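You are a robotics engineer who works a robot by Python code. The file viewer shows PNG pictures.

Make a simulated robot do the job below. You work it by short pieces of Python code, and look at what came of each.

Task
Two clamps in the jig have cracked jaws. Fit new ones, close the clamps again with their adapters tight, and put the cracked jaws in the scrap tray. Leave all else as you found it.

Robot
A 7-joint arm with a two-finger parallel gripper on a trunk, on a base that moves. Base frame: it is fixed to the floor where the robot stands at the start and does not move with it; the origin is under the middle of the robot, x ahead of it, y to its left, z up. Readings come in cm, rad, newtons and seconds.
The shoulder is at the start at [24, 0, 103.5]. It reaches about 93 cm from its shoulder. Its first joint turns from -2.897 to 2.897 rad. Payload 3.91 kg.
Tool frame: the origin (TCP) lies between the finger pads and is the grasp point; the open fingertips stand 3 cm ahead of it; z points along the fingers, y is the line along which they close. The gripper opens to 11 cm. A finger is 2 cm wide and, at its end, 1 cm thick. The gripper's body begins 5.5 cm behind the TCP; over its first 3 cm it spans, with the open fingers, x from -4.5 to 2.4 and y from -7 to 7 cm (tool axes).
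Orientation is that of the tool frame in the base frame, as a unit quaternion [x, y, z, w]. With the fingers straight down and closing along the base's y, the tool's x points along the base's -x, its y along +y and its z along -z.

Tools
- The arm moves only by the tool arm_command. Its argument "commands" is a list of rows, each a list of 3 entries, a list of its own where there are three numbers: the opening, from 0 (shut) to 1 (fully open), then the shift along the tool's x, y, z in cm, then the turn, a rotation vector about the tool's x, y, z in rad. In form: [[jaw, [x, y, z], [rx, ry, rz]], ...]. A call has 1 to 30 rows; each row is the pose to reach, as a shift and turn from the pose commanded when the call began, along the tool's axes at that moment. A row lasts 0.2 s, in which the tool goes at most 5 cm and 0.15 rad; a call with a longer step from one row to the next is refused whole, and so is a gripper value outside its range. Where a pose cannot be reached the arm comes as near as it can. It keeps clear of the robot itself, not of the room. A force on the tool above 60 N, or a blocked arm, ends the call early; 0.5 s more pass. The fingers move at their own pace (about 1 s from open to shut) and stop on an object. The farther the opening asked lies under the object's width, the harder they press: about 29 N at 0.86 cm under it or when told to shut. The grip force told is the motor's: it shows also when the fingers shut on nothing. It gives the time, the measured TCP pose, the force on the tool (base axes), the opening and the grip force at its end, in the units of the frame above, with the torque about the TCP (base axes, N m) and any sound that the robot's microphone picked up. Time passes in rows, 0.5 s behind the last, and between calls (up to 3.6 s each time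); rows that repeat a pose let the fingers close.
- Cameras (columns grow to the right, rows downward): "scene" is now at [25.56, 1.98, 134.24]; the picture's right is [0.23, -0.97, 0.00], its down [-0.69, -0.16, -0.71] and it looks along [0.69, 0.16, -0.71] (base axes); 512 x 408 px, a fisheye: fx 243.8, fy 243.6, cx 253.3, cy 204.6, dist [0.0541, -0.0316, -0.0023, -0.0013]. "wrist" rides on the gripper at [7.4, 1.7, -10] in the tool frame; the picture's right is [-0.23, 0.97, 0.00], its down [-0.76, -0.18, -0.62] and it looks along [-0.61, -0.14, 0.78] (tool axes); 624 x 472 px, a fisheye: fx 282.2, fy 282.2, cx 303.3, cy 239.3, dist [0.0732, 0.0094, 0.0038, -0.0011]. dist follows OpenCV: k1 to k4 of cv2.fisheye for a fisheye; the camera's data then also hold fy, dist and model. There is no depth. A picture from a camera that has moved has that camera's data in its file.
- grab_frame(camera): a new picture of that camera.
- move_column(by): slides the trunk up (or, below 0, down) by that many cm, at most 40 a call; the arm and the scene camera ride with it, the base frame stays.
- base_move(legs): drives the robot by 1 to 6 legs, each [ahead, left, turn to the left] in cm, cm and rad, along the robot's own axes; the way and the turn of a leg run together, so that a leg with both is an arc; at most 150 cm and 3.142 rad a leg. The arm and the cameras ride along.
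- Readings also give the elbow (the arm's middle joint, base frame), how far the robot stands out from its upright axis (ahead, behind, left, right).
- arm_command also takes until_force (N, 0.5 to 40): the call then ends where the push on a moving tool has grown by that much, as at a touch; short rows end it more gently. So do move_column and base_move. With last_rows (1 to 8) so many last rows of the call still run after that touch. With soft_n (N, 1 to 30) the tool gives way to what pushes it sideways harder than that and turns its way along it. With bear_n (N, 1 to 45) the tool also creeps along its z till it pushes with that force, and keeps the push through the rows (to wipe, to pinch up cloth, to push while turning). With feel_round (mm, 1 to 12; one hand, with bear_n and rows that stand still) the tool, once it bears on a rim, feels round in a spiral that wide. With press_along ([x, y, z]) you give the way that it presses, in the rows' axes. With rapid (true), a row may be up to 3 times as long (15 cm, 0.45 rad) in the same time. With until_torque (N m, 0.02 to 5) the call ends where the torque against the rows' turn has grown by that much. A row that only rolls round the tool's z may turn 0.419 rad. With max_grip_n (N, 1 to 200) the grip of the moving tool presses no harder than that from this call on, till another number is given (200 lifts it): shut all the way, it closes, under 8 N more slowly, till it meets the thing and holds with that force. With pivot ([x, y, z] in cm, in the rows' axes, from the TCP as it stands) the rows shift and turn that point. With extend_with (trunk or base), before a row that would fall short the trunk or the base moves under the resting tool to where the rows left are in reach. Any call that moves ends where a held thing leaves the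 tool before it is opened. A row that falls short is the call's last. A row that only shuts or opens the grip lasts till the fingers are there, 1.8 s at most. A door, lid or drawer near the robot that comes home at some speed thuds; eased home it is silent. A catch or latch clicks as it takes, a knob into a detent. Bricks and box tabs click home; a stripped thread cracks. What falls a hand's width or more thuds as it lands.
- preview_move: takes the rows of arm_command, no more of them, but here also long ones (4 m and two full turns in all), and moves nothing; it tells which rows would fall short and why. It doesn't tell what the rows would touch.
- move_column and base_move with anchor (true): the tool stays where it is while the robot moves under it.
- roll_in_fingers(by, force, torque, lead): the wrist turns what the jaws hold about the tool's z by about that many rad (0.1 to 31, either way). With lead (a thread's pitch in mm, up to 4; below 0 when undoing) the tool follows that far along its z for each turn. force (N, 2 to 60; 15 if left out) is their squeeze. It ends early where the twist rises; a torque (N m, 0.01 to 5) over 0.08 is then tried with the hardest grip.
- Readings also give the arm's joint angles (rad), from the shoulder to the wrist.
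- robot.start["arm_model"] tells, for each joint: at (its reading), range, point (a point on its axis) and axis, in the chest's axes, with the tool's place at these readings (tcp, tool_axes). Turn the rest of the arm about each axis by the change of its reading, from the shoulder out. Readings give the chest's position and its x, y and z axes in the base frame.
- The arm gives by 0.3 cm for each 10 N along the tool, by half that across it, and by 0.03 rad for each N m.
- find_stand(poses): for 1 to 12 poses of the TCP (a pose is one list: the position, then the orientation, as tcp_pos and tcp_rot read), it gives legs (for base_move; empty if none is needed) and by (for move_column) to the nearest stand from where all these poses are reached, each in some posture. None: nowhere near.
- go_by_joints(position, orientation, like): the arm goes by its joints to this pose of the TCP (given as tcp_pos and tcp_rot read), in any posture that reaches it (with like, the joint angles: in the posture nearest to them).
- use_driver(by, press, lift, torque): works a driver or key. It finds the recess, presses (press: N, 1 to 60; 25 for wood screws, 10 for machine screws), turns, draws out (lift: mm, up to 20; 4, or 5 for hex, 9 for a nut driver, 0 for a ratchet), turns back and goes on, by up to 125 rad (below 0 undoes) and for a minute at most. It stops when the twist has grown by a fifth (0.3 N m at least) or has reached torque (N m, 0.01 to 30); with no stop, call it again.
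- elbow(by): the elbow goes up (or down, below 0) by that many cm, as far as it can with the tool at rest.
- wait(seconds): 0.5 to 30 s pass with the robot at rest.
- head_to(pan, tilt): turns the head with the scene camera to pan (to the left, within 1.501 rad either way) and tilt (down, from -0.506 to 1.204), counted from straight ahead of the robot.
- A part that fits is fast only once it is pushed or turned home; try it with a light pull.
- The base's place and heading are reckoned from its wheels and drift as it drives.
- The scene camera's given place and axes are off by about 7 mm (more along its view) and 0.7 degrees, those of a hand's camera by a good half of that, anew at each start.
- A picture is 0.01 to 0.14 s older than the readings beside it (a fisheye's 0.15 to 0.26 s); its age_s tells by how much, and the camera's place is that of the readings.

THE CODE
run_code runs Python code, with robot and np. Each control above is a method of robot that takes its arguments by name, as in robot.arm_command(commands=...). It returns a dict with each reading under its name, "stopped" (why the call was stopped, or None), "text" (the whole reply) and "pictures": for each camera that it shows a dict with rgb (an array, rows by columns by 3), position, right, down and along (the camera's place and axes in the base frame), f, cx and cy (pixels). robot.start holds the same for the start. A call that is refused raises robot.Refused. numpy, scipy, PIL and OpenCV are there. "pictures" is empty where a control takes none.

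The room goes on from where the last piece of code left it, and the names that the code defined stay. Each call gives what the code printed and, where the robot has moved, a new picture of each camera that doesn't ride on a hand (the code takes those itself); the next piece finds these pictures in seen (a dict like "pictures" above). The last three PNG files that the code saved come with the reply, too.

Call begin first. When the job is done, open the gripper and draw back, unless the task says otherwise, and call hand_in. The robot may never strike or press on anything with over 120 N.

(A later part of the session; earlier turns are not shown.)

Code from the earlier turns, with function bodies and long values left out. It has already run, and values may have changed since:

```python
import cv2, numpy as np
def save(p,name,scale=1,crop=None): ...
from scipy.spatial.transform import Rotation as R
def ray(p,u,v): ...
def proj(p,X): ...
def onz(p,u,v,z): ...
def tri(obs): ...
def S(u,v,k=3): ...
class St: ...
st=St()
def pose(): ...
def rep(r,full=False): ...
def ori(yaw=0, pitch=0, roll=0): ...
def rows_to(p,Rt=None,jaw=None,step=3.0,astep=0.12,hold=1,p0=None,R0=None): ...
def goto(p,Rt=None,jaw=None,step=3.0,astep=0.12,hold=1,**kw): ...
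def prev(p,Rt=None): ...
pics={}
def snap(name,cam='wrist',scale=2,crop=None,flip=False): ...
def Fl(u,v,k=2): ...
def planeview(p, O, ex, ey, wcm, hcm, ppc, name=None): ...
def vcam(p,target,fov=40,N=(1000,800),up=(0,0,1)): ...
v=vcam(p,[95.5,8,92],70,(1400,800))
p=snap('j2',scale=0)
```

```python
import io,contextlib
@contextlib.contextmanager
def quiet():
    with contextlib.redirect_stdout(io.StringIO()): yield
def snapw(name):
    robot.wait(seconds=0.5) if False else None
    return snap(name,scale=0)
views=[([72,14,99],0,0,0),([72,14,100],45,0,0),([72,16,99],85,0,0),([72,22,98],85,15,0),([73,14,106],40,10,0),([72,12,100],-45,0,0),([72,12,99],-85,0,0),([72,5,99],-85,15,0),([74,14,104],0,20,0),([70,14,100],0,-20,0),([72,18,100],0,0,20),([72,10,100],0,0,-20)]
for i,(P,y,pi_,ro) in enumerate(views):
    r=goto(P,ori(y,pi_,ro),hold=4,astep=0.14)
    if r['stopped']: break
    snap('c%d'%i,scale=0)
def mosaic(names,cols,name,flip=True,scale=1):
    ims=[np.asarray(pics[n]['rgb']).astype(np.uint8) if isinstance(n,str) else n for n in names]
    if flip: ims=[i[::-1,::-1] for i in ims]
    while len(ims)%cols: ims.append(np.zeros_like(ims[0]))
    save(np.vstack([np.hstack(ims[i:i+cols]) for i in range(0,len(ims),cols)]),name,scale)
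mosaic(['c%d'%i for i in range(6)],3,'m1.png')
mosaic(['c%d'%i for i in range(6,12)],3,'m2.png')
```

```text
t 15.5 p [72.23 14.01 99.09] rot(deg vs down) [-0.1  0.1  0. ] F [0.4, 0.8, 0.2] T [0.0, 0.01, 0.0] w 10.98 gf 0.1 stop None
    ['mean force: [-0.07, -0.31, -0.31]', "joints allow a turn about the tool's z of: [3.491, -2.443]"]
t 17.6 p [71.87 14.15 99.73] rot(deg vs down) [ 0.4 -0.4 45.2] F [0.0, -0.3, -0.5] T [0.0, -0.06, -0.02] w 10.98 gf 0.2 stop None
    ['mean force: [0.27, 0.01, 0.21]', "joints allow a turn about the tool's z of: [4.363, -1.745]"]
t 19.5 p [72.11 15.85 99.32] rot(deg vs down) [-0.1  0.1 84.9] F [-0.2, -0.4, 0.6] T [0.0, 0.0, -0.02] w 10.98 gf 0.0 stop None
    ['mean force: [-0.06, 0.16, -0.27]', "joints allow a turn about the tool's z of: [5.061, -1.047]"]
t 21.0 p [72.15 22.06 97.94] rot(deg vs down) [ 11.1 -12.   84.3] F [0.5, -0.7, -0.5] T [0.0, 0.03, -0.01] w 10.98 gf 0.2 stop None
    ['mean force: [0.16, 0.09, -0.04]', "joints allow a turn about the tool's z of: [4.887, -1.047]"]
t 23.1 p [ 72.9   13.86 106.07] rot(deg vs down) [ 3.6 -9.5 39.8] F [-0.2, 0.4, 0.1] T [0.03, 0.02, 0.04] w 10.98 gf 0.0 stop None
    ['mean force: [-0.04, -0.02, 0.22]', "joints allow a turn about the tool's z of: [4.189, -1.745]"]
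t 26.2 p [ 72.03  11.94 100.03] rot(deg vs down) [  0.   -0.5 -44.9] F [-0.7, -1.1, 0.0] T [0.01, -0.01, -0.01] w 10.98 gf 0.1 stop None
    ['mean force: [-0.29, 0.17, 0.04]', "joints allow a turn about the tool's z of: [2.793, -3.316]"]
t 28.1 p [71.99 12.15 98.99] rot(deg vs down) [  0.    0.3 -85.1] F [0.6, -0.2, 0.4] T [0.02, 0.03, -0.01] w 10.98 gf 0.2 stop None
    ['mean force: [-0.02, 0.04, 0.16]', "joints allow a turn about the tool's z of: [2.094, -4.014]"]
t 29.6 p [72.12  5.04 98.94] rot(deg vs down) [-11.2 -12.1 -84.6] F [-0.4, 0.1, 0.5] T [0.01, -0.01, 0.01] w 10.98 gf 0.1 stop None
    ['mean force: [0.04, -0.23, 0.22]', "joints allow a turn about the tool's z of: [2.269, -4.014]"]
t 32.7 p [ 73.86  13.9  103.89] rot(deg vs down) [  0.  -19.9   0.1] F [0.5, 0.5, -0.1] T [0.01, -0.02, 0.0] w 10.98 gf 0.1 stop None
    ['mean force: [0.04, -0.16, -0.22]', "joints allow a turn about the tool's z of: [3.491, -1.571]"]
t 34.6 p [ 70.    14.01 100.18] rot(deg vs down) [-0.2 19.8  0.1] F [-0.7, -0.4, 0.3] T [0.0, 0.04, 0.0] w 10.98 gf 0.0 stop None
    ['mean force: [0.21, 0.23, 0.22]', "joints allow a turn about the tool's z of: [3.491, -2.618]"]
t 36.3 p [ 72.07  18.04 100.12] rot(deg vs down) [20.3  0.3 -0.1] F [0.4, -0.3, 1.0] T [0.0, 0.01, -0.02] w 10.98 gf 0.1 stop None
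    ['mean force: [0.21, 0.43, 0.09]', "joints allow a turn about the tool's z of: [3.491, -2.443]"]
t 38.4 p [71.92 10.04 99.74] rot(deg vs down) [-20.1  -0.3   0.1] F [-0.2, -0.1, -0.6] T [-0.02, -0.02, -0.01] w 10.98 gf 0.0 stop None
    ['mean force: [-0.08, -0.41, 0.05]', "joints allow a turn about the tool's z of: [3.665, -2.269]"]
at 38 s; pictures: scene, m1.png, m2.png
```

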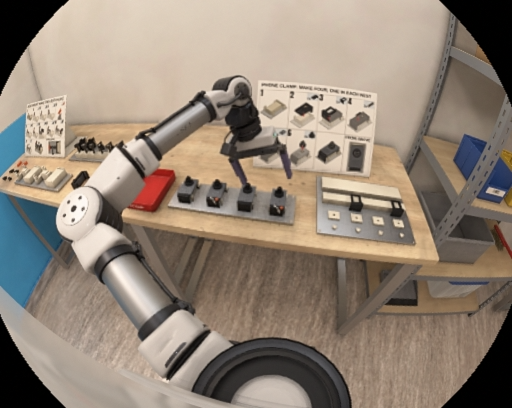

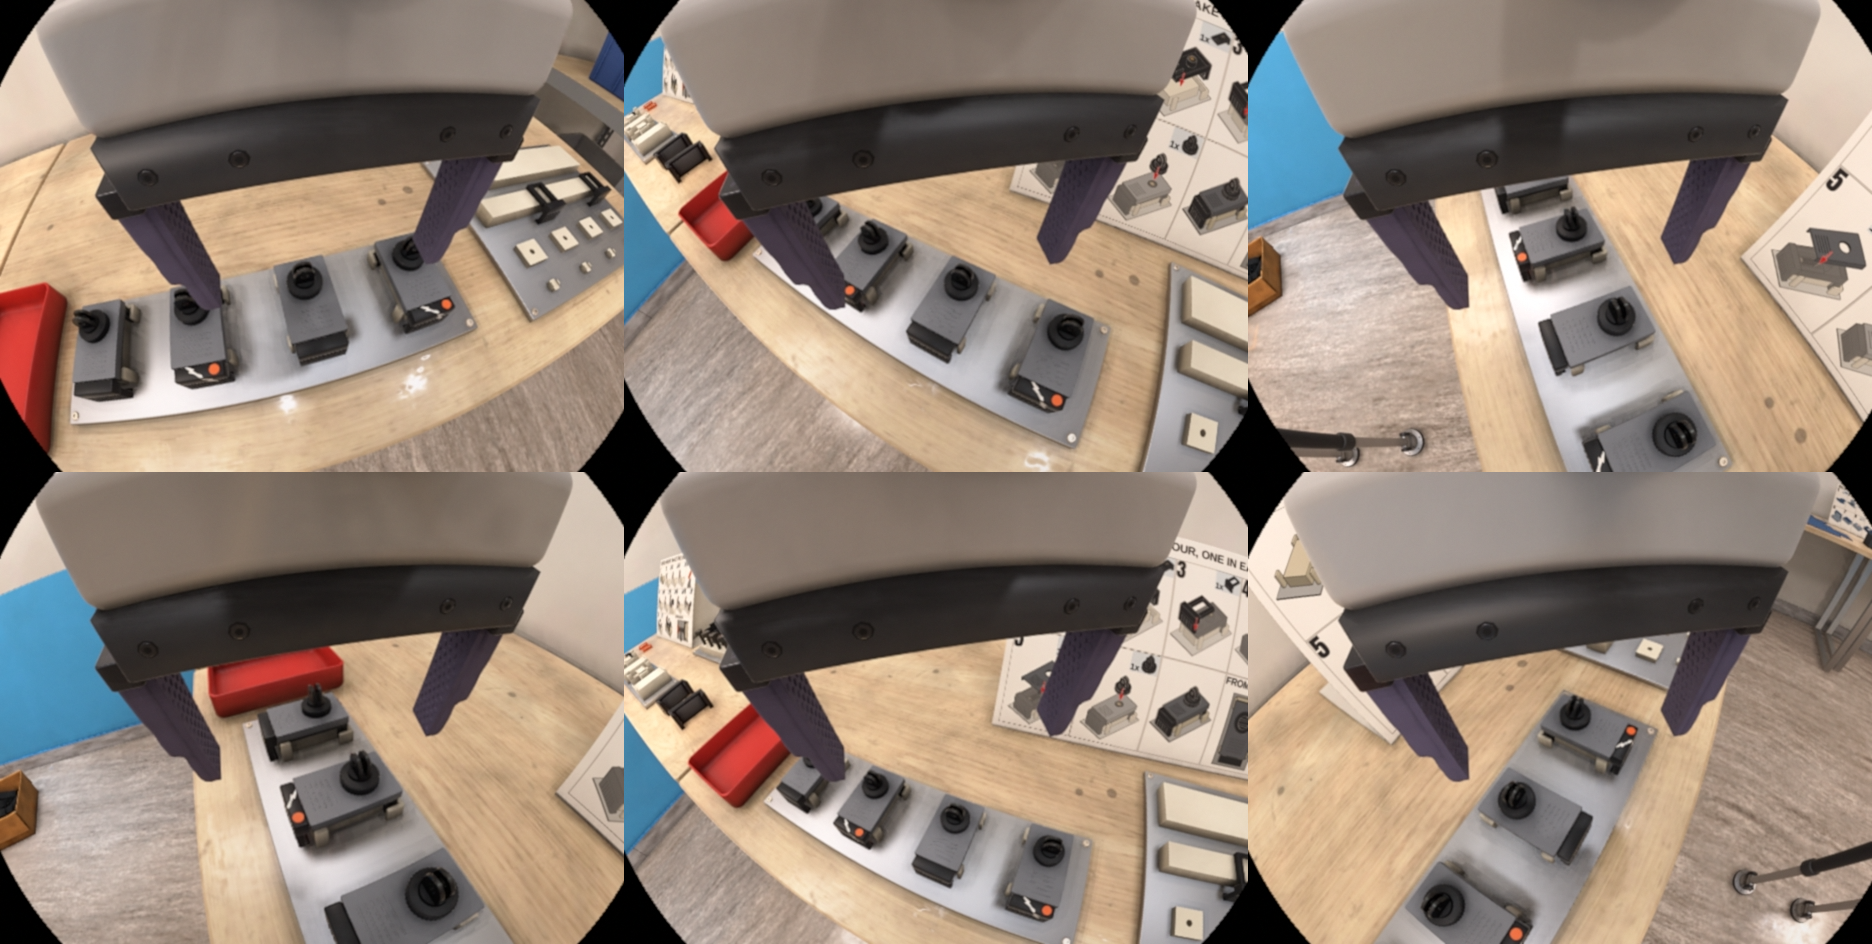

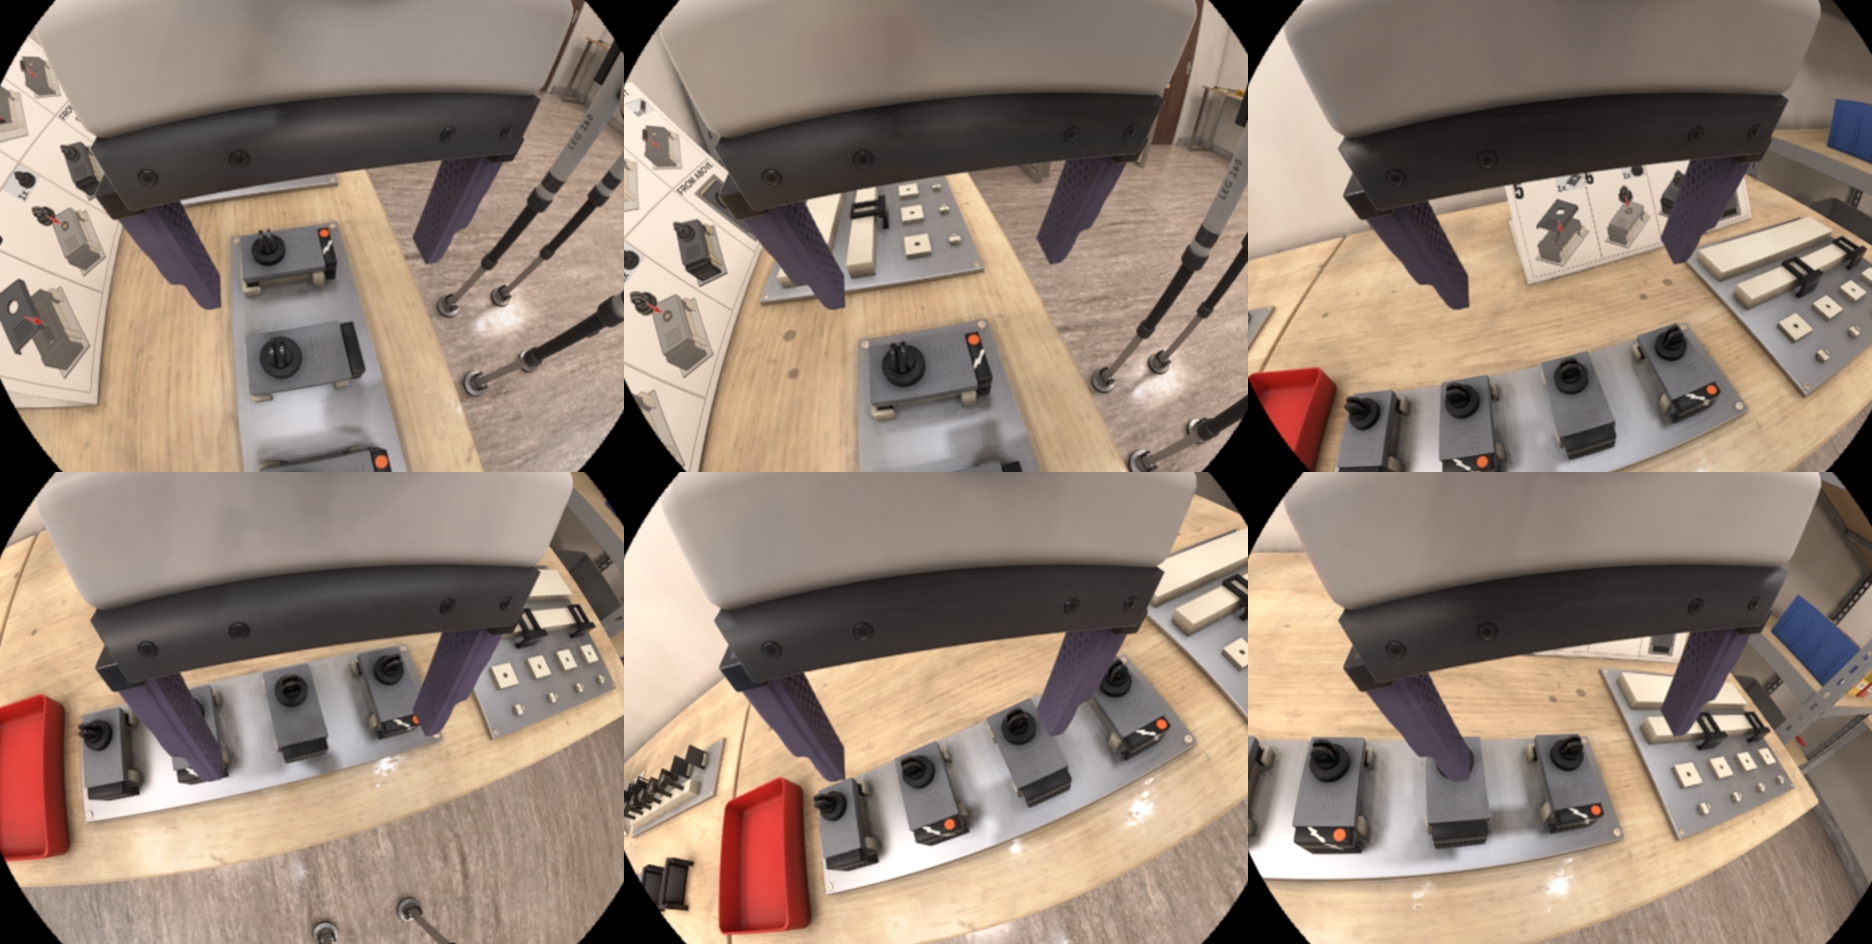

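```python
for n in ['j1','j2']+['c%d'%i for i in range(12)]:
    p=pics[n];P,Rr=p['tcp']
    Rc=R.from_matrix(np.array([p['right'],p['down'],p['along']]).T)
    print(n,Rr.inv().apply(p['position']-P).round(2),np.degrees((Rr.inv()*Rc).as_rotvec()).round(2),p['age_s'])
def dots(p):
    im=np.asarray(p['rgb']).astype(np.uint8);hsv=cv2.cvtColor(im,cv2.COLOR_RGB2HSV)
    m=((hsv[...,0]>=4)&(hsv[...,0]<=14)&(hsv[...,1]>140)&(hsv[...,2]>150)).astype(np.uint8)
    n,l,stt,c=cv2.connectedComponentsWithStats(m)
    return [(c[i].round(2),stt[i,4]) for i in range(1,n) if stt[i,4]>15]
for n in ['j1','j2']+['c%d'%i for i in range(12)]:
    print(n,[(tuple(c),a,tuple(onz(pics[n],*c,89.5).round(2))) for c,a in dots(pics[n])])
```

```text
j1 [  7.32   1.86 -10.19] [-27.34 -34.54  98.84] 0.217
j2 [  7.28   1.87 -10.15] [-27.54 -34.49  98.86] 0.213
c0 [  7.5    1.9  -10.11] [-27.65 -34.47  98.74] 0.207
c1 [  7.36   1.7  -10.32] [-27.35 -34.71  98.92] 0.201
c2 [  7.17   1.74 -10.  ] [-27.51 -34.57  98.98] 0.196
c3 [ 7.51  1.94 -9.97] [-27.31 -34.59  98.8 ] 0.192
c4 [  7.34   1.64 -10.03] [-27.35 -34.68  98.71] 0.186
c5 [ 7.49  1.85 -9.94] [-27.34 -34.43  98.67] 0.211
c6 [  7.31   1.68 -10.1 ] [-27.4  -34.77  98.67] 0.206
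c7 [  7.35   1.62 -10.1 ] [-27.41 -34.58  98.69] 0.201
c8 [  7.3    1.82 -10.27] [-27.45 -34.56  98.64] 0.193
c9 [ 7.53  1.84 -9.88] [-27.53 -34.51  98.61] 0.187
c10 [ 7.46  1.77 -9.98] [-27.47 -34.56  98.65] 0.216
c11 [  7.29   1.65 -10.25] [-27.3  -34.55  98.95] 0.21
j1 [((np.float64(475.0), np.float64(81.5)), np.int32(78), (np.float64(70.02), np.float64(22.26), np.float64(89.5))), ((np.float64(232.11), np.float64(136.56)), np.int32(84), (np.float64(70.81), np.float64(4.27), np.float64(89.5)))]
j2 [((np.float64(240.08), np.float64(128.77)), np.int32(91), (np.float64(69.91), np.float64(22.33), np.float64(89.5))), ((np.float64(576.22), np.float64(179.78)), np.int32(23), (np.float64(79.38), np.float64(51.6), np.float64(89.5))), ((np.float64(72.49), np.float64(197.23)), np.int32(35), (np.float64(70.71), np.float64(4.41), np.float64(89.5)))]
c0 [((np.float64(409.36), np.float64(102.3)), np.int32(89), (np.float64(69.9), np.float64(22.3), np.float64(89.5))), ((np.float64(176.89), np.float64(167.26)), np.int32(66), (np.float64(70.73), np.float64(4.35), np.float64(89.5))), ((np.float64(583.36), np.float64(186.68)), np.int32(25), (np.float64(79.86), np.float64(41.47), np.float64(89.5)))]
c1 [((np.float64(190.49), np.float64(71.1)), np.int32(90), (np.float64(70.88), np.float64(4.33), np.float64(89.5))), ((np.float64(397.92), np.float64(181.17)), np.int32(60), (np.float64(70.1), np.float64(22.29), np.float64(89.5))), ((np.float64(553.61), np.float64(240.06)), np.int32(18), (np.float64(64.06), np.float64(44.15), np.float64(89.5))), ((np.float64(553.57), np.float64(273.52)), np.int32(23), (np.float64(66.79), np.float64(50.87), np.float64(89.5))), ((np.float64(531.17), np.float64(292.13)), np.int32(23), (np.float64(70.84), np.float64(51.11), np.float64(89.5))), ((np.float64(597.09),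 np.float64(364.74)), np.int32(54), (np.float64(74.29), np.float64(121.53), np.float64(89.5)))]
c2 [((np.float64(613.56), np.float64(178.9)), np.int32(430), (np.float64(40.86), np.float64(26.53), np.float64(89.5))), ((np.float64(349.22), np.float64(214.43)), np.int32(58), (np.float64(70.16), np.float64(22.53), np.float64(89.5))), ((np.float64(609.87), np.float64(225.04)), np.int32(23), (np.float64(38.43), np.float64(33.64), np.float64(89.5))), ((np.float64(618.55), np.float64(227.41)), np.int32(29), (np.float64(36.3), np.float64(34.68), np.float64(89.5)))]
c3 [((np.float64(608.66), np.float64(115.18)), np.int32(56), (np.float64(45.7), np.float64(26.48), np.float64(89.5))), ((np.float64(325.38), np.float64(126.04)), np.int32(95), (np.float64(70.01), np.float64(22.2), np.float64(89.5))), ((np.float64(616.33), np.float64(125.97)), np.int32(33), (np.float64(43.9), np.float64(27.89), np.float64(89.5))), ((np.float64(615.68), np.float64(165.74)), np.int32(19), (np.float64(40.53), np.float64(33.54), np.float64(89.5))), ((np.float64(414.33), np.float64(260.5)), np.int32(30), (np.float64(64.33), np.float64(42.02), np.float64(89.5))), ((np.float64(286.5), np.float64(287.7)), np.int32(20), (np.float64(80.06), np.float64(41.85), np.float64(89.5)))]
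c4 [((np.float64(200.59), np.float64(32.9)), np.int32(70), (np.float64(70.92), np.float64(4.23), np.float64(89.5))), ((np.float64(388.37), np.float64(111.11)), np.int32(46), (np.float64(70.09), np.float64(22.14), np.float64(89.5))), ((np.float64(545.5), np.float64(165.5)), np.int32(16), (np.float64(63.88), np.float64(45.24), np.float64(89.5))), ((np.float64(551.44), np.float64(190.5)), np.int32(16), (np.float64(65.57), np.float64(50.85), np.float64(89.5))), ((np.float64(519.72), np.float64(219.36)), np.int32(53), (np.float64(71.99), np.float64(51.14), np.float64(89.5))), ((np.float64(601.57), np.float64(295.88)), np.int32(56), (np.float64(74.28), np.float64(124.0), np.float64(89.5)))]
c5 [((np.float64(355.36), np.float64(9.5)), np.int32(116), (np.float64(69.68), np.float64(22.17), np.float64(89.5))), ((np.float64(240.44), np.float64(212.85)), np.int32(48), (np.float64(70.51), np.float64(4.3), np.float64(89.5)))]
c6 [((np.float64(242.28), np.float64(9.66)), np.int32(120), (np.float64(69.59), np.float64(22.24), np.float64(89.5))), ((np.float64(299.44), np.float64(238.29)), np.int32(45), (np.float64(70.4), np.float64(4.24), np.float64(89.5)))]
c7 [((np.float64(273.69), np.float64(131.95)), np.int32(81), (np.float64(70.42), np.float64(4.51), np.float64(89.5)))]
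c8 [((np.float64(389.08), np.float64(9.78)), np.int32(90), (np.float64(70.0), np.float64(22.15), np.float64(89.5))), ((np.float64(159.81), np.float64(81.73)), np.int32(62), (np.float64(70.81), np.float64(4.1), np.float64(89.5))), ((np.float64(566.5), np.float64(102.56)), np.int32(18), (np.float64(80.1), np.float64(42.61), np.float64(89.5)))]
c9 [((np.float64(208.18), np.float64(223.59)), np.int32(22), (np.float64(70.65), np.float64(4.5), np.float64(89.5))), ((np.float64(598.76), np.float64(243.44)), np.int32(50), (np.float64(79.83), np.float64(43.29), np.float64(89.5)))]
c10 [((np.float64(528.0), np.float64(40.0)), np.int32(47), (np.float64(66.86), np.float64(50.74), np.float64(89.5))), ((np.float64(297.89), np.float64(119.24)), np.int32(83), (np.float64(69.86), np.float64(22.11), np.float64(89.5))), ((np.float64(513.88), np.float64(142.85)), np.int32(33), (np.float64(79.29), np.float64(49.5), np.float64(89.5))), ((np.float64(481.5), np.float64(159.5)), np.int32(20), (np.float64(79.81), np.float64(42.98), np.float64(89.5))), ((np.float64(85.71), np.float64(219.18)), np.int32(72), (np.float64(70.67), np.float64(4.2), np.float64(89.5)))]
c11 [((np.float64(532.02), np.float64(108.53)), np.int32(120), (np.float64(69.95), np.float64(22.22), np.float64(89.5))), ((np.float64(275.58), np.float64(133.15)), np.int32(67), (np.float64(70.75), np.float64(4.12), np.float64(89.5))), ((np.float64(9.0), np.float64(249.65)), np.int32(17), (np.float64(101.54), np.float64(-186.68), np.float64(89.5)))]
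at 38 s; pictures: none, as the robot has not moved
```

```python
np.set_printoptions(suppress=True,precision=3,linewidth=160)
names=['j1','j2']+['c%d'%i for i in range(12)]
allw=['b1','b2','b3','b4','b5']+names
# gripper mask (open fingers), flipped-2x coordinates
poly=[(0,0),(1248,0),(1160,0),(1090,200),(1050,300),(1010,340),(945,465),(880,535),(845,530),(818,480),(875,335),(620,365),(370,410),(450,545),(450,625),(395,625),(325,570),(215,450),(180,390),(170,290),(55,60)]
gm=np.zeros((472,624),np.uint8); cv2.fillPoly(gm,[np.array([Fl(*q) for q in poly]).round().astype(np.int32)],1)
yy,xx=np.mgrid[:472,:624]; valid=((gm==0)&(np.hypot(xx-303.3,yy-239.3)<305)&(xx>3)&(xx<620)&(yy>3)&(yy<468)).astype(np.uint8)
def rect(p,O,ex,ey,w_,h_,ppc):
    xs=(np.arange(int(w_*ppc)))/ppc; ys=(np.arange(int(h_*ppc)))/ppc
    X,Y=np.meshgrid(xs,ys);P=np.array(O)+X.reshape(-1,1)*np.array(ex)+Y.reshape(-1,1)*np.array(ey)
    uv=proj(p,P).reshape(X.shape+(2,)).astype(np.float32)
    im=cv2.remap(np.asarray(p['rgb']).astype(np.uint8),uv[...,0],uv[...,1],cv2.INTER_CUBIC)
    m=cv2.remap(valid,uv[...,0],uv[...,1],cv2.INTER_NEAREST)
    return im,m
def tracks_plane(ns,O,ex,ey,w_,h_,ppc,hw=14,sr=9,thr=0.8,maskf=None,nf=60):
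    O,ex,ey=map(np.array,(O,ex,ey))
    G={};M={}
    for n in ns:
        im,m=rect(pics[n],O,ex,ey,w_,h_,ppc)
        if maskf: m=m&maskf(im)
        g=cv2.cvtColor(im,cv2.COLOR_RGB2GRAY).astype(np.float32)
        g=cv2.GaussianBlur(g,(0,0),1.0)-cv2.GaussianBlur(g,(0,0),5)
        G[n]=g;M[n]=cv2.erode(m,np.ones((2*hw+7,2*hw+7),np.uint8))
        b=hw+sr+2;M[n][:b]=0;M[n][-b:]=0;M[n][:,:b]=0;M[n][:,-b:]=0
    T=[];used=[]
    for n in ns:
        c=cv2.goodFeaturesToTrack(G[n],nf,0.02,14,mask=M[n],blockSize=13)
        if c is None: continue
        for x,y in c[:,0].astype(int):
            if any(abs(x-a)<10 and abs(y-b)<10 for a,b in used): continue
            t=G[n][y-hw:y+hw+1,x-hw:x+hw+1];tr={n:(x,y)}
            for m in ns:
                if m==n or not M[m][y,x]: continue
                res=cv2.matchTemplate(G[m][y-hw-sr:y+hw+sr+1,x-hw-sr:x+hw+sr+1],t,cv2.TM_CCOEFF_NORMED)
                j,i=np.unravel_index(res.argmax(),res.shape)
                if res[j,i]<thr or min(i,j)==0 or max(i,j)==2*sr: continue
                dx=.5*(res[j,i-1]-res[j,i+1])/(res[j,i-1]-2*res[j,i]+res[j,i+1]);dy=.5*(res[j-1,i]-res[j+1,i])/(res[j-1,i]-2*res[j,i]+res[j+1,i])
                tr[m]=(x+i-sr+dx,y+j-sr+dy)
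            if len(tr)>=3:
                used.append((x,y))
                T.append((O+ex*x/ppc+ey*y/ppc,{m:proj(pics[m],O+ex*q[0]/ppc+ey*q[1]/ppc)[0] for m,q in tr.items()}))
    return T
def wood(im):
    hsv=cv2.cvtColor(im,cv2.COLOR_RGB2HSV); m=((hsv[...,0]>8)&(hsv[...,0]<25)&(hsv[...,1]>45)&(hsv[...,2]>110)).astype(np.uint8)
    return cv2.morphologyEx(m,cv2.MORPH_CLOSE,np.ones((11,11),np.uint8))
T1=tracks_plane(names,[95,50,85.3],[0,-1,0],[-1,0,0],62,35,12,maskf=wood,thr=0.7)
bl=np.array([93.75,-22.39,87.45]);tl=np.array([106.23,-20.48,111.43]);eu=(tl-bl)/np.linalg.norm(tl-bl)
ex=np.array([98.32,16.3,95.84])-bl;ex-=eu*(ex@eu);ex/=np.linalg.norm(ex)
T2=tracks_plane(allw,tl+ex*42,-ex,-eu,43,28,12,thr=0.8,sr=12)
print(len(T1),sum(len(t[1]) for t in T1),len(T2),sum(len(t[1]) for t in T2))
T3=[]
for X in [(69.95,22.25,89.5),(70.7,4.3,89.5)]:
    d={}
    for n in names:
        for c,a in dots(pics[n]):
            if np.linalg.norm(onz(pics[n],*c,89.5)-X)<1 and a>40: d[n]=c
    T3.append((np.array(X),d))
save(np.vstack([rect(pics[n],[95,50,85.3],[0,-1,0],[-1,0,0],62,35,12)[0] for n in ['c0','c8']]),'m1.png')
```

```text
215 1330 122 495
at 38 s; pictures: m1.png
```

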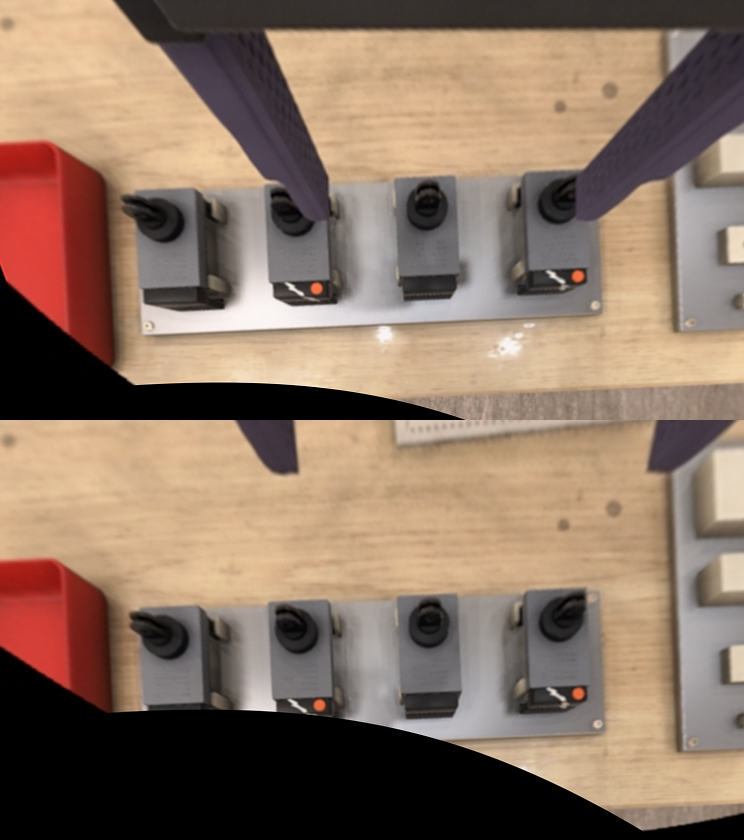

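```python
from scipy.optimize import least_squares
from scipy.sparse import lil_matrix
def camR(p): return R.from_matrix(np.array([p['right'],p['down'],p['along']]).T)
KD=pics['j1']['dist']
def pc(Xc):
    r=np.hypot(Xc[:,0],Xc[:,1])+1e-12;t=np.arctan2(r,Xc[:,2]);k=KD
    td=t*(1+k[0]*t**2+k[1]*t**4+k[2]*t**6+k[3]*t**8)
    return np.stack([282.2*td*Xc[:,0]/r+303.3,282.2*td*Xc[:,1]/r+239.3],-1)
def BA(T,ns,wts=None):
    vi={n:i for i,n in enumerate(ns)}
    ob=[(k,vi[n],uv,(wts[k] if wts is not None else 1)) for k,t in enumerate(T) for n,uv in t[1].items() if n in vi]
    ki=np.array([o[0] for o in ob]);ni=np.array([o[1] for o in ob]);UV=np.array([o[2] for o in ob]);W=np.array([o[3] for o in ob])
    C0=np.array([pics[n]['position'] for n in ns]);R0=R.concatenate([camR(pics[n]) for n in ns])
    nv=len(ns);x0=np.concatenate([np.zeros(6+6*nv),np.array([t[0] for t in T]).ravel()])
    def cams(x):
        h=x[:6];d=x[6:6+6*nv].reshape(nv,6)
        return C0+R0.apply(h[:3])+d[:,:3],R.from_rotvec(d[:,3:]*0.01)*R0*R.from_rotvec(h[3:]*0.01)
    def f(x,raw=False):
        C,Rc=cams(x);X=x[6+6*nv:].reshape(-1,3)
        e=pc(Rc[ni].inv().apply(X[ki]-C[ni]))-UV
        if raw: return e
        e=e/0.35*W[:,None]; n=np.linalg.norm(e,axis=1,keepdims=True)+1e-9
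        e=e/n*np.sqrt(4*np.log1p(n**2/4))
        d=x[6:6+6*nv].reshape(nv,6)
        return np.concatenate([e.ravel(),(d/np.array([.06]*3+[.15]*3)).ravel(),x[:6]/1.0,(x-x0)[6+6*nv:]/2])
    m=len(f(x0));J=lil_matrix((m,len(x0)),dtype=int)
    for o,(k,n) in enumerate(zip(ki,ni)):
        for a in (0,1): J[2*o+a,:6]=1;J[2*o+a,6+6*n:12+6*n]=1;J[2*o+a,6+6*nv+3*k:9+6*nv+3*k]=1
    b=2*len(ob)
    for i in range(6*nv): J[b+i,6+i]=1
    for i in range(6): J[b+6*nv+i,i]=1
    for i in range(3*len(T)): J[b+6*nv+6+i,6+6*nv+i]=1
    from scipy.optimize._numdiff import approx_derivative,group_columns
    from scipy.sparse.linalg import spsolve
    from scipy.sparse import identity
    J=J.tocsr();g=group_columns(J);x=x0.copy();lam=1e-2;c=(f(x)**2).sum()
    for it in range(60):
        A=approx_derivative(f,x,method='2-point',sparsity=(J,g),abs_step=1e-5);H=(A.T@A).tocsc();gr=A.T@f(x)
        for _ in range(8):
            dx=-spsolve(H+lam*identity(len(x),format='csc'),gr);c2=(f(x+dx)**2).sum()
            if c2<c: break
            lam*=10
        if c2>=c: break
        x=x+dx;lam/=5;done=c-c2<1e-2;c=c2
        if done: break
    e=f(x,True);print('it',it,'median px',np.median(np.linalg.norm(e,axis=1)))
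    cov=np.linalg.inv(H.toarray())[:6,:6];print('h',x[:6],'sd',np.sqrt(np.diag(cov)))
    return x,cams(x)
TT=T1+T2+T3
x,(C,Rc)=BA(TT,allw,[1]*(len(T1)+len(T2))+[2,2])
print(x[6:6+6*len(allw)].reshape(-1,6))
X=x[6+6*len(allw):].reshape(-1,3)
print('table z',np.percentile(X[:len(T1),2],[10,25,50,75,90]));print(X[-2:])
Xt=X[:len(T1)];ok=abs(Xt[:,2]-np.median(Xt[:,2]))<.3
print(np.linalg.lstsq(np.c_[Xt[ok,0]-75,Xt[ok,1]-15,np.ones(ok.sum())],Xt[ok,2],rcond=None)[0])
for i,n in enumerate(allw):
    P,Rr=pics[n]['tcp']; print(n,Rr.inv().apply(C[i]-P).round(2),np.degrees((Rr.inv()*Rc[i]).as_rotvec()).round(2))
```

```text
it 22 median px 0.11826637754273392
h [ 0.194  0.021 -0.038  0.271  0.052  0.214] sd [0.023 0.038 0.031 0.065 0.081 0.082]
[[ 0.003  0.049  0.044  0.003 -0.111  0.145]
 [-0.072 -0.022 -0.036 -0.07   0.081 -0.002]
 [-0.096  0.014 -0.073  0.008  0.143  0.074]
 [ 0.207 -0.049  0.308  0.161 -0.481 -0.258]
 [-0.112 -0.031  0.023 -0.05   0.071 -0.149]
 [-0.141  0.026 -0.093 -0.186 -0.19   0.055]
 [ 0.01  -0.142  0.047 -0.179  0.153  0.132]
 [ 0.014 -0.106 -0.013 -0.018  0.144 -0.057]
 [-0.011  0.006 -0.028 -0.02   0.112  0.224]
 [-0.035 -0.095 -0.014 -0.028  0.033  0.096]
 [ 0.08   0.082  0.117  0.166  0.054  0.   ]
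 [-0.049  0.066 -0.037  0.172  0.056 -0.043]
 [ 0.006  0.029  0.053 -0.015 -0.144 -0.186]
 [ 0.029  0.062 -0.077  0.235 -0.068 -0.172]
 [ 0.03  -0.027  0.069  0.006  0.152 -0.062]
 [-0.02   0.023 -0.147  0.083  0.121  0.115]
 [ 0.028 -0.022  0.066 -0.001  0.015 -0.124]
 [ 0.005  0.066 -0.024  0.051 -0.088 -0.024]
 [ 0.021  0.033 -0.126 -0.045  0.183  0.158]]
table z [85.138 85.22  85.261 85.341 85.474]
[[69.876 22.391 89.572]
 [70.65   4.533 89.6  ]]
[-0.002 -0.004 85.272]
b1 [  7.31   2.06 -10.25] [-27.37 -34.51  98.81]
b2 [  7.29   1.95 -10.07] [-27.31 -34.47  98.88]
b3 [  7.45   1.84 -10.24] [-27.37 -34.12  98.91]
b4 [  6.94   1.81 -10.27] [-27.55 -34.49  99.01]
b5 [  7.33   2.02 -10.18] [-27.14 -34.56  98.91]
j1 [  7.42   2.08 -10.14] [-27.33 -34.52  98.89]
j2 [  7.23   1.92 -10.24] [-27.37 -34.31  98.9 ]
c0 [  7.45   1.98 -10.14] [-27.52 -34.25  98.92]
c1 [  7.33   1.91 -10.34] [-27.32 -34.42  98.96]
c2 [  7.23   1.96 -10.03] [-27.48 -34.35  99.08]
c3 [  7.36   2.06 -10.1 ] [-27.37 -34.45  98.95]
c4 [  7.31   1.91 -10.03] [-27.41 -34.47  98.92]
c5 [  7.47   2.07 -10.04] [-27.37 -34.29  98.92]
c6 [  7.33   1.9  -10.07] [-27.26 -34.49  98.95]
c7 [  7.27   1.84 -10.2 ] [-27.29 -34.47  98.81]
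c8 [  7.33   2.03 -10.19] [-27.41 -34.26  98.77]
c9 [ 7.49  2.   -9.99] [-27.49 -34.33  98.83]
c10 [ 7.42  2.02 -9.97] [-27.5  -34.39  98.79]
c11 [  7.24   1.92 -10.18] [-27.21 -34.3   98.98]
at 38 s; pictures: none, as the robot has not moved
```

```python
HT=np.mean([pics[n]['tcp'][1].inv().apply(C[i]-pics[n]['tcp'][0]) for i,n in enumerate(allw)],0)
HR=R.concatenate([pics[n]['tcp'][1].inv()*Rc[i] for i,n in enumerate(allw)]).mean()
HT2=np.array([7.4,1.7,-10.]); hx=x[:6].copy()
print(HT,np.degrees(HR.as_rotvec()))
def setcam(p,Cc,Rcc):
    p.setdefault('orig',(p['position'].copy(),camR(p)))
    M=Rcc.as_matrix();p['position']=np.array(Cc);p['right']=M[:,0].copy();p['down']=M[:,1].copy();p['along']=M[:,2].copy()
for i,n in enumerate(allw): setcam(pics[n],C[i],Rc[i])
def meas(): return np.array(st.r['tcp_pos'],float),R.from_quat(st.r['tcp_rot'])
st.cp,st.cR=meas(); st.n=1; st.log=[]
def pose(): return st.cp.copy(),st.cR
def fuse(P,Rr,nmax=14):
    st.n=min(st.n+1,nmax);g=1/st.n
    st.cp=st.cp+g*(P-st.cp); st.cR=R.from_rotvec(g*(Rr*st.cR.inv()).as_rotvec())*st.cR
def reset():
    st.cp,st.cR=meas(); st.n=1
def send(rows,free=True,**kw):
    p0,R0=pose()
    r=robot.arm_command(commands=rows,**kw); rep(r); st.jaw=rows[-1][0]
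    st.cp=p0+R0.apply(rows[-1][1]); st.cR=R0*R.from_rotvec(rows[-1][2])
    P,Rr=meas(); e=P-st.cp; er=np.degrees((Rr*st.cR.inv()).as_rotvec())
    print('    meas-cmd',e.round(2),er.round(1))
    if r['stopped'] or 'bear_n' in kw or 'soft_n' in kw: reset(); print('    (reset)')
    elif free:
        if np.linalg.norm(e)>0.5 or np.linalg.norm(er)>1.5: reset(); print('    (reset!)')
        else: fuse(P,Rr)
    return r
def goto(p,Rt=None,jaw=None,step=3.0,astep=0.13,hold=2,free=True,**kw):
    if Rt is None: Rt=pose()[1]
    for _ in range(6):
        rows=rows_to(p,Rt,jaw,step,astep,hold)
        r=send(rows[:30],free=free,**kw)
        if len(rows)-hold<=30 or r['stopped']: return r
def snap(name,free=True):
    p=dict(robot.grab_frame(camera='wrist')['pictures']['wrist'])
    R0=camR(p);Cc=p['position']+R0.apply(hx[:3]);Rcc=R0*R.from_rotvec(hx[3:]*.01)
    Rt=Rcc*HR.inv();Pt=Cc-Rt.apply(HT)
    if free: fuse(Pt,Rt); P,Rr=pose()
    else:
        Pm,Rm=meas();P=(Pm+Pt)/2;Rr=R.concatenate([Rm,Rt]).mean()
    p['tcp']=(P,Rr);p['meas']=meas();p['camtcp']=(Pt,Rt);setcam(p,P+Rr.apply(HT),Rr*HR);pics[name]=p
    return p
def show(name,scale=2): save(pics[name]['rgb'][::-1,::-1],name+'.png',scale)
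views=[([74,-3,101],0,0,0),([76,-14,98],0,0,0),([82,-16,98],0,0,0),([78,-26,98],0,0,0),([77,-22,98],60,0,0),([78,-20,97],-70,10,0)]
for i,(P,y,pi_,ro) in enumerate(views):
    r=goto(P,ori(y,pi_,ro),hold=3)
    if r['stopped']: break
    snap('p%d'%i)
mosaic(['p%d'%i for i in range(6)],3,'m1.png'); show('p1'); 
```

```text
[  7.327   1.962 -10.14 ] [-27.372 -34.392  98.904]
t 40.1 p [ 74.03  -2.98 100.82] rot(deg vs down) [0.1 0.2 0. ] F [-0.8, 0.8, -0.4] T [0.01, 0.01, 0.0] w 10.98 gf 0.0 stop None
    ['mean force: [0.01, -0.07, -0.03]', "joints allow a turn about the tool's z of: [3.84, -2.094]"]
    meas-cmd [ 0.03  0.02 -0.18] [0.1 0.2 0. ]
t 41.6 p [ 75.88 -14.14  98.09] rot(deg vs down) [-0.1 -0.2  0. ] F [0.7, 0.6, 1.0] T [0.01, -0.02, -0.04] w 10.98 gf 0.0 stop None
    ['mean force: [0.34, 0.03, 0.04]', "joints allow a turn about the tool's z of: [4.014, -2.094]"]
    meas-cmd [-0.12 -0.14  0.09] [-0.1 -0.2 -0. ]
t 42.9 p [ 81.92 -15.94  98.14] rot(deg vs down) [-0.1  0.   0. ] F [-1.1, -0.5, -0.3] T [-0.01, -0.01, 0.03] w 10.98 gf 0.0 stop None
    ['mean force: [0.07, 0.16, -0.33]', "joints allow a turn about the tool's z of: [3.84, -2.094]"]
    meas-cmd [-0.08  0.06  0.14] [-0.1  0.   0. ]
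t 44.4 p [ 77.94 -26.21  98.02] rot(deg vs down) [-0.1  0.   0. ] F [-0.2, -0.2, -0.2] T [-0.02, 0.01, -0.03] w 10.98 gf 0.1 stop None
    ['mean force: [-0.42, -0.21, -0.13]', "joints allow a turn about the tool's z of: [4.014, -1.92]"]
    meas-cmd [-0.06 -0.21  0.02] [-0.1 -0.   0. ]
t 46.9 p [ 76.96 -21.93  98.11] rot(deg vs down) [-0.1 -0.2 60.1] F [-1.1, -0.1, -0.4] T [0.01, -0.01, 0.04] w 10.98 gf 0.1 stop None
    ['mean force: [-0.06, -0.08, 0.1]', "joints allow a turn about the tool's z of: [5.061, -0.873]"]
    meas-cmd [-0.04  0.07  0.11] [ 0.  -0.3  0.1]
t 51.2 p [ 77.93 -19.95  96.93] rot(deg vs down) [ -5.7  -8.7 -70. ] F [0.5, -0.6, 0.0] T [0.01, 0.01, 0.02] w 10.98 gf 0.1 stop None
    ['mean force: [-0.21, 0.19, 0.18]', "joints allow a turn about the tool's z of: [2.793, -3.316]"]
    meas-cmd [-0.07  0.05 -0.07] [ 0.3 -0.2 -0.2]
at 51 s; pictures: scene, m1.png, p1.png
```

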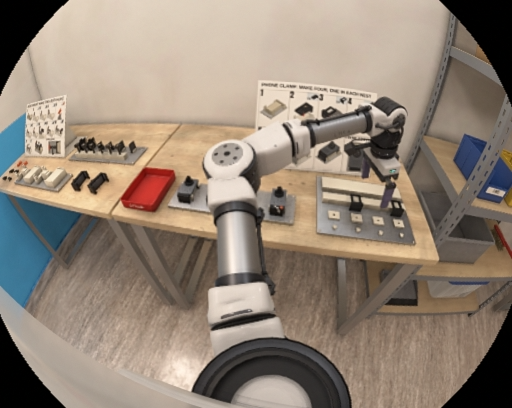

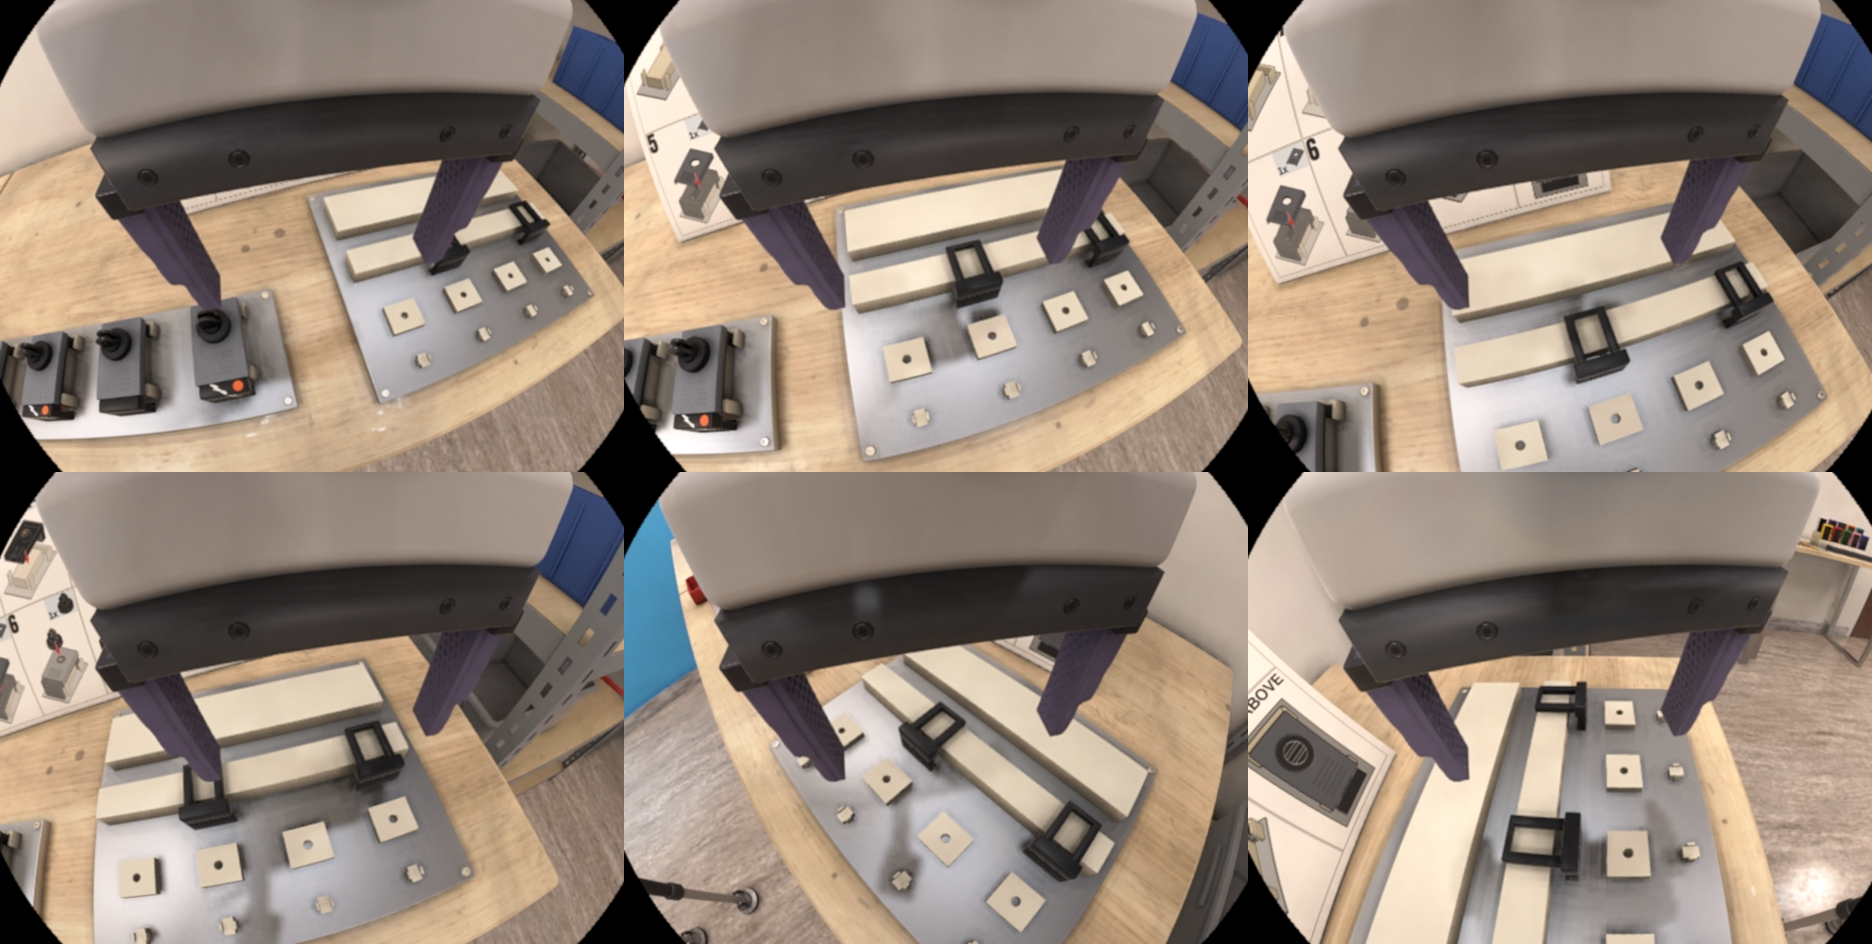

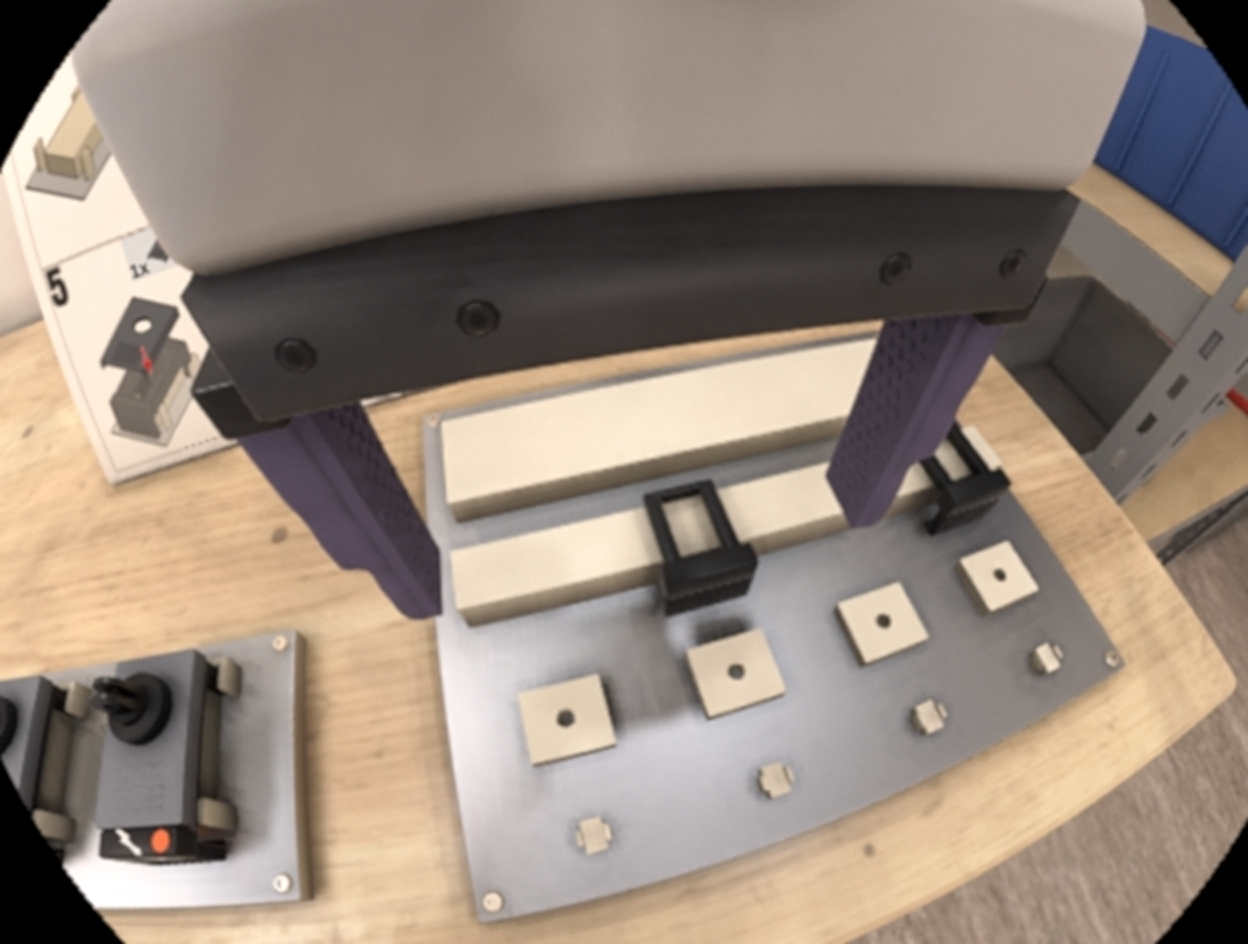

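```python
def axes2(yaw):
    a=np.radians(yaw);return np.array([np.cos(a),np.sin(a),0]),np.array([-np.sin(a),np.cos(a),0])
def ortho(p,c,size=(10,10),ppc=60,yaw=0,grid=True,gamma=1,label=None,mask=False):
    if isinstance(p,str): label=label or p;p=pics[p]
    u,v=axes2(yaw);c=np.array(c,float);w_,h_=size
    O=c+u*h_/2+v*w_/2
    im,m=rect(p,O,-v,-u,w_,h_,ppc)
    if mask: return im,m
    if gamma!=1: im=(255*(im/255.)**gamma).astype(np.uint8)
    im=im.copy()
    if grid:
        for i in range(-int(w_/2),int(w_/2)+1):
            for j in range(-int(h_/2),int(h_/2)+1):
                X,Y=int(round((w_/2-i)*ppc)),int(round((h_/2-j)*ppc))
                cv2.drawMarker(im,(X,Y),(255,0,0) if i==j==0 else (0,255,0),cv2.MARKER_CROSS,11 if i==j==0 else 5,1)
    if label: cv2.putText(im,label,(4,16),cv2.FONT_HERSHEY_SIMPLEX,.55,(255,0,255),2)
    return im
def sweep(ns,c,size,zs,yaw=0,ppc=25):
    out=[]
    for z in zs:
        G=[]
        for n in ns:
            im,m=ortho(n,[c[0],c[1],z],size,ppc,yaw,mask=True)
            if m.mean()<.97: continue
            g=cv2.cvtColor(im,cv2.COLOR_RGB2GRAY).astype(float);g=cv2.GaussianBlur(g,(0,0),1)-cv2.GaussianBlur(g,(0,0),4);g-=g.mean();G.append((g/np.linalg.norm(g)).ravel())
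        if len(G)<2: out.append(0);continue
        M=np.array(G)@np.array(G).T;out.append((M.sum()-len(G))/(len(G)*(len(G)-1)))
    i=int(np.argmax(out));return round(zs[i],2),round(out[i],2),len(G)
def tile(ims,cols,name): mosaic(ims,cols,name,flip=False)
PN=['p%d'%i for i in range(6)]
tile([ortho(n,[78,-20,87],(34,26),27) for n in ['p1','p3','p4','p5']],2,'m1.png')
tile([ortho(n,[73.5,5.5,89.6],(8,10),55,2.5,gamma=.7) for n in ['j1','c1','c7','p0','c2','c6','c11','c8']],4,'m2.png')
```

```text
at 51 s; pictures: m1.png, m2.png
```

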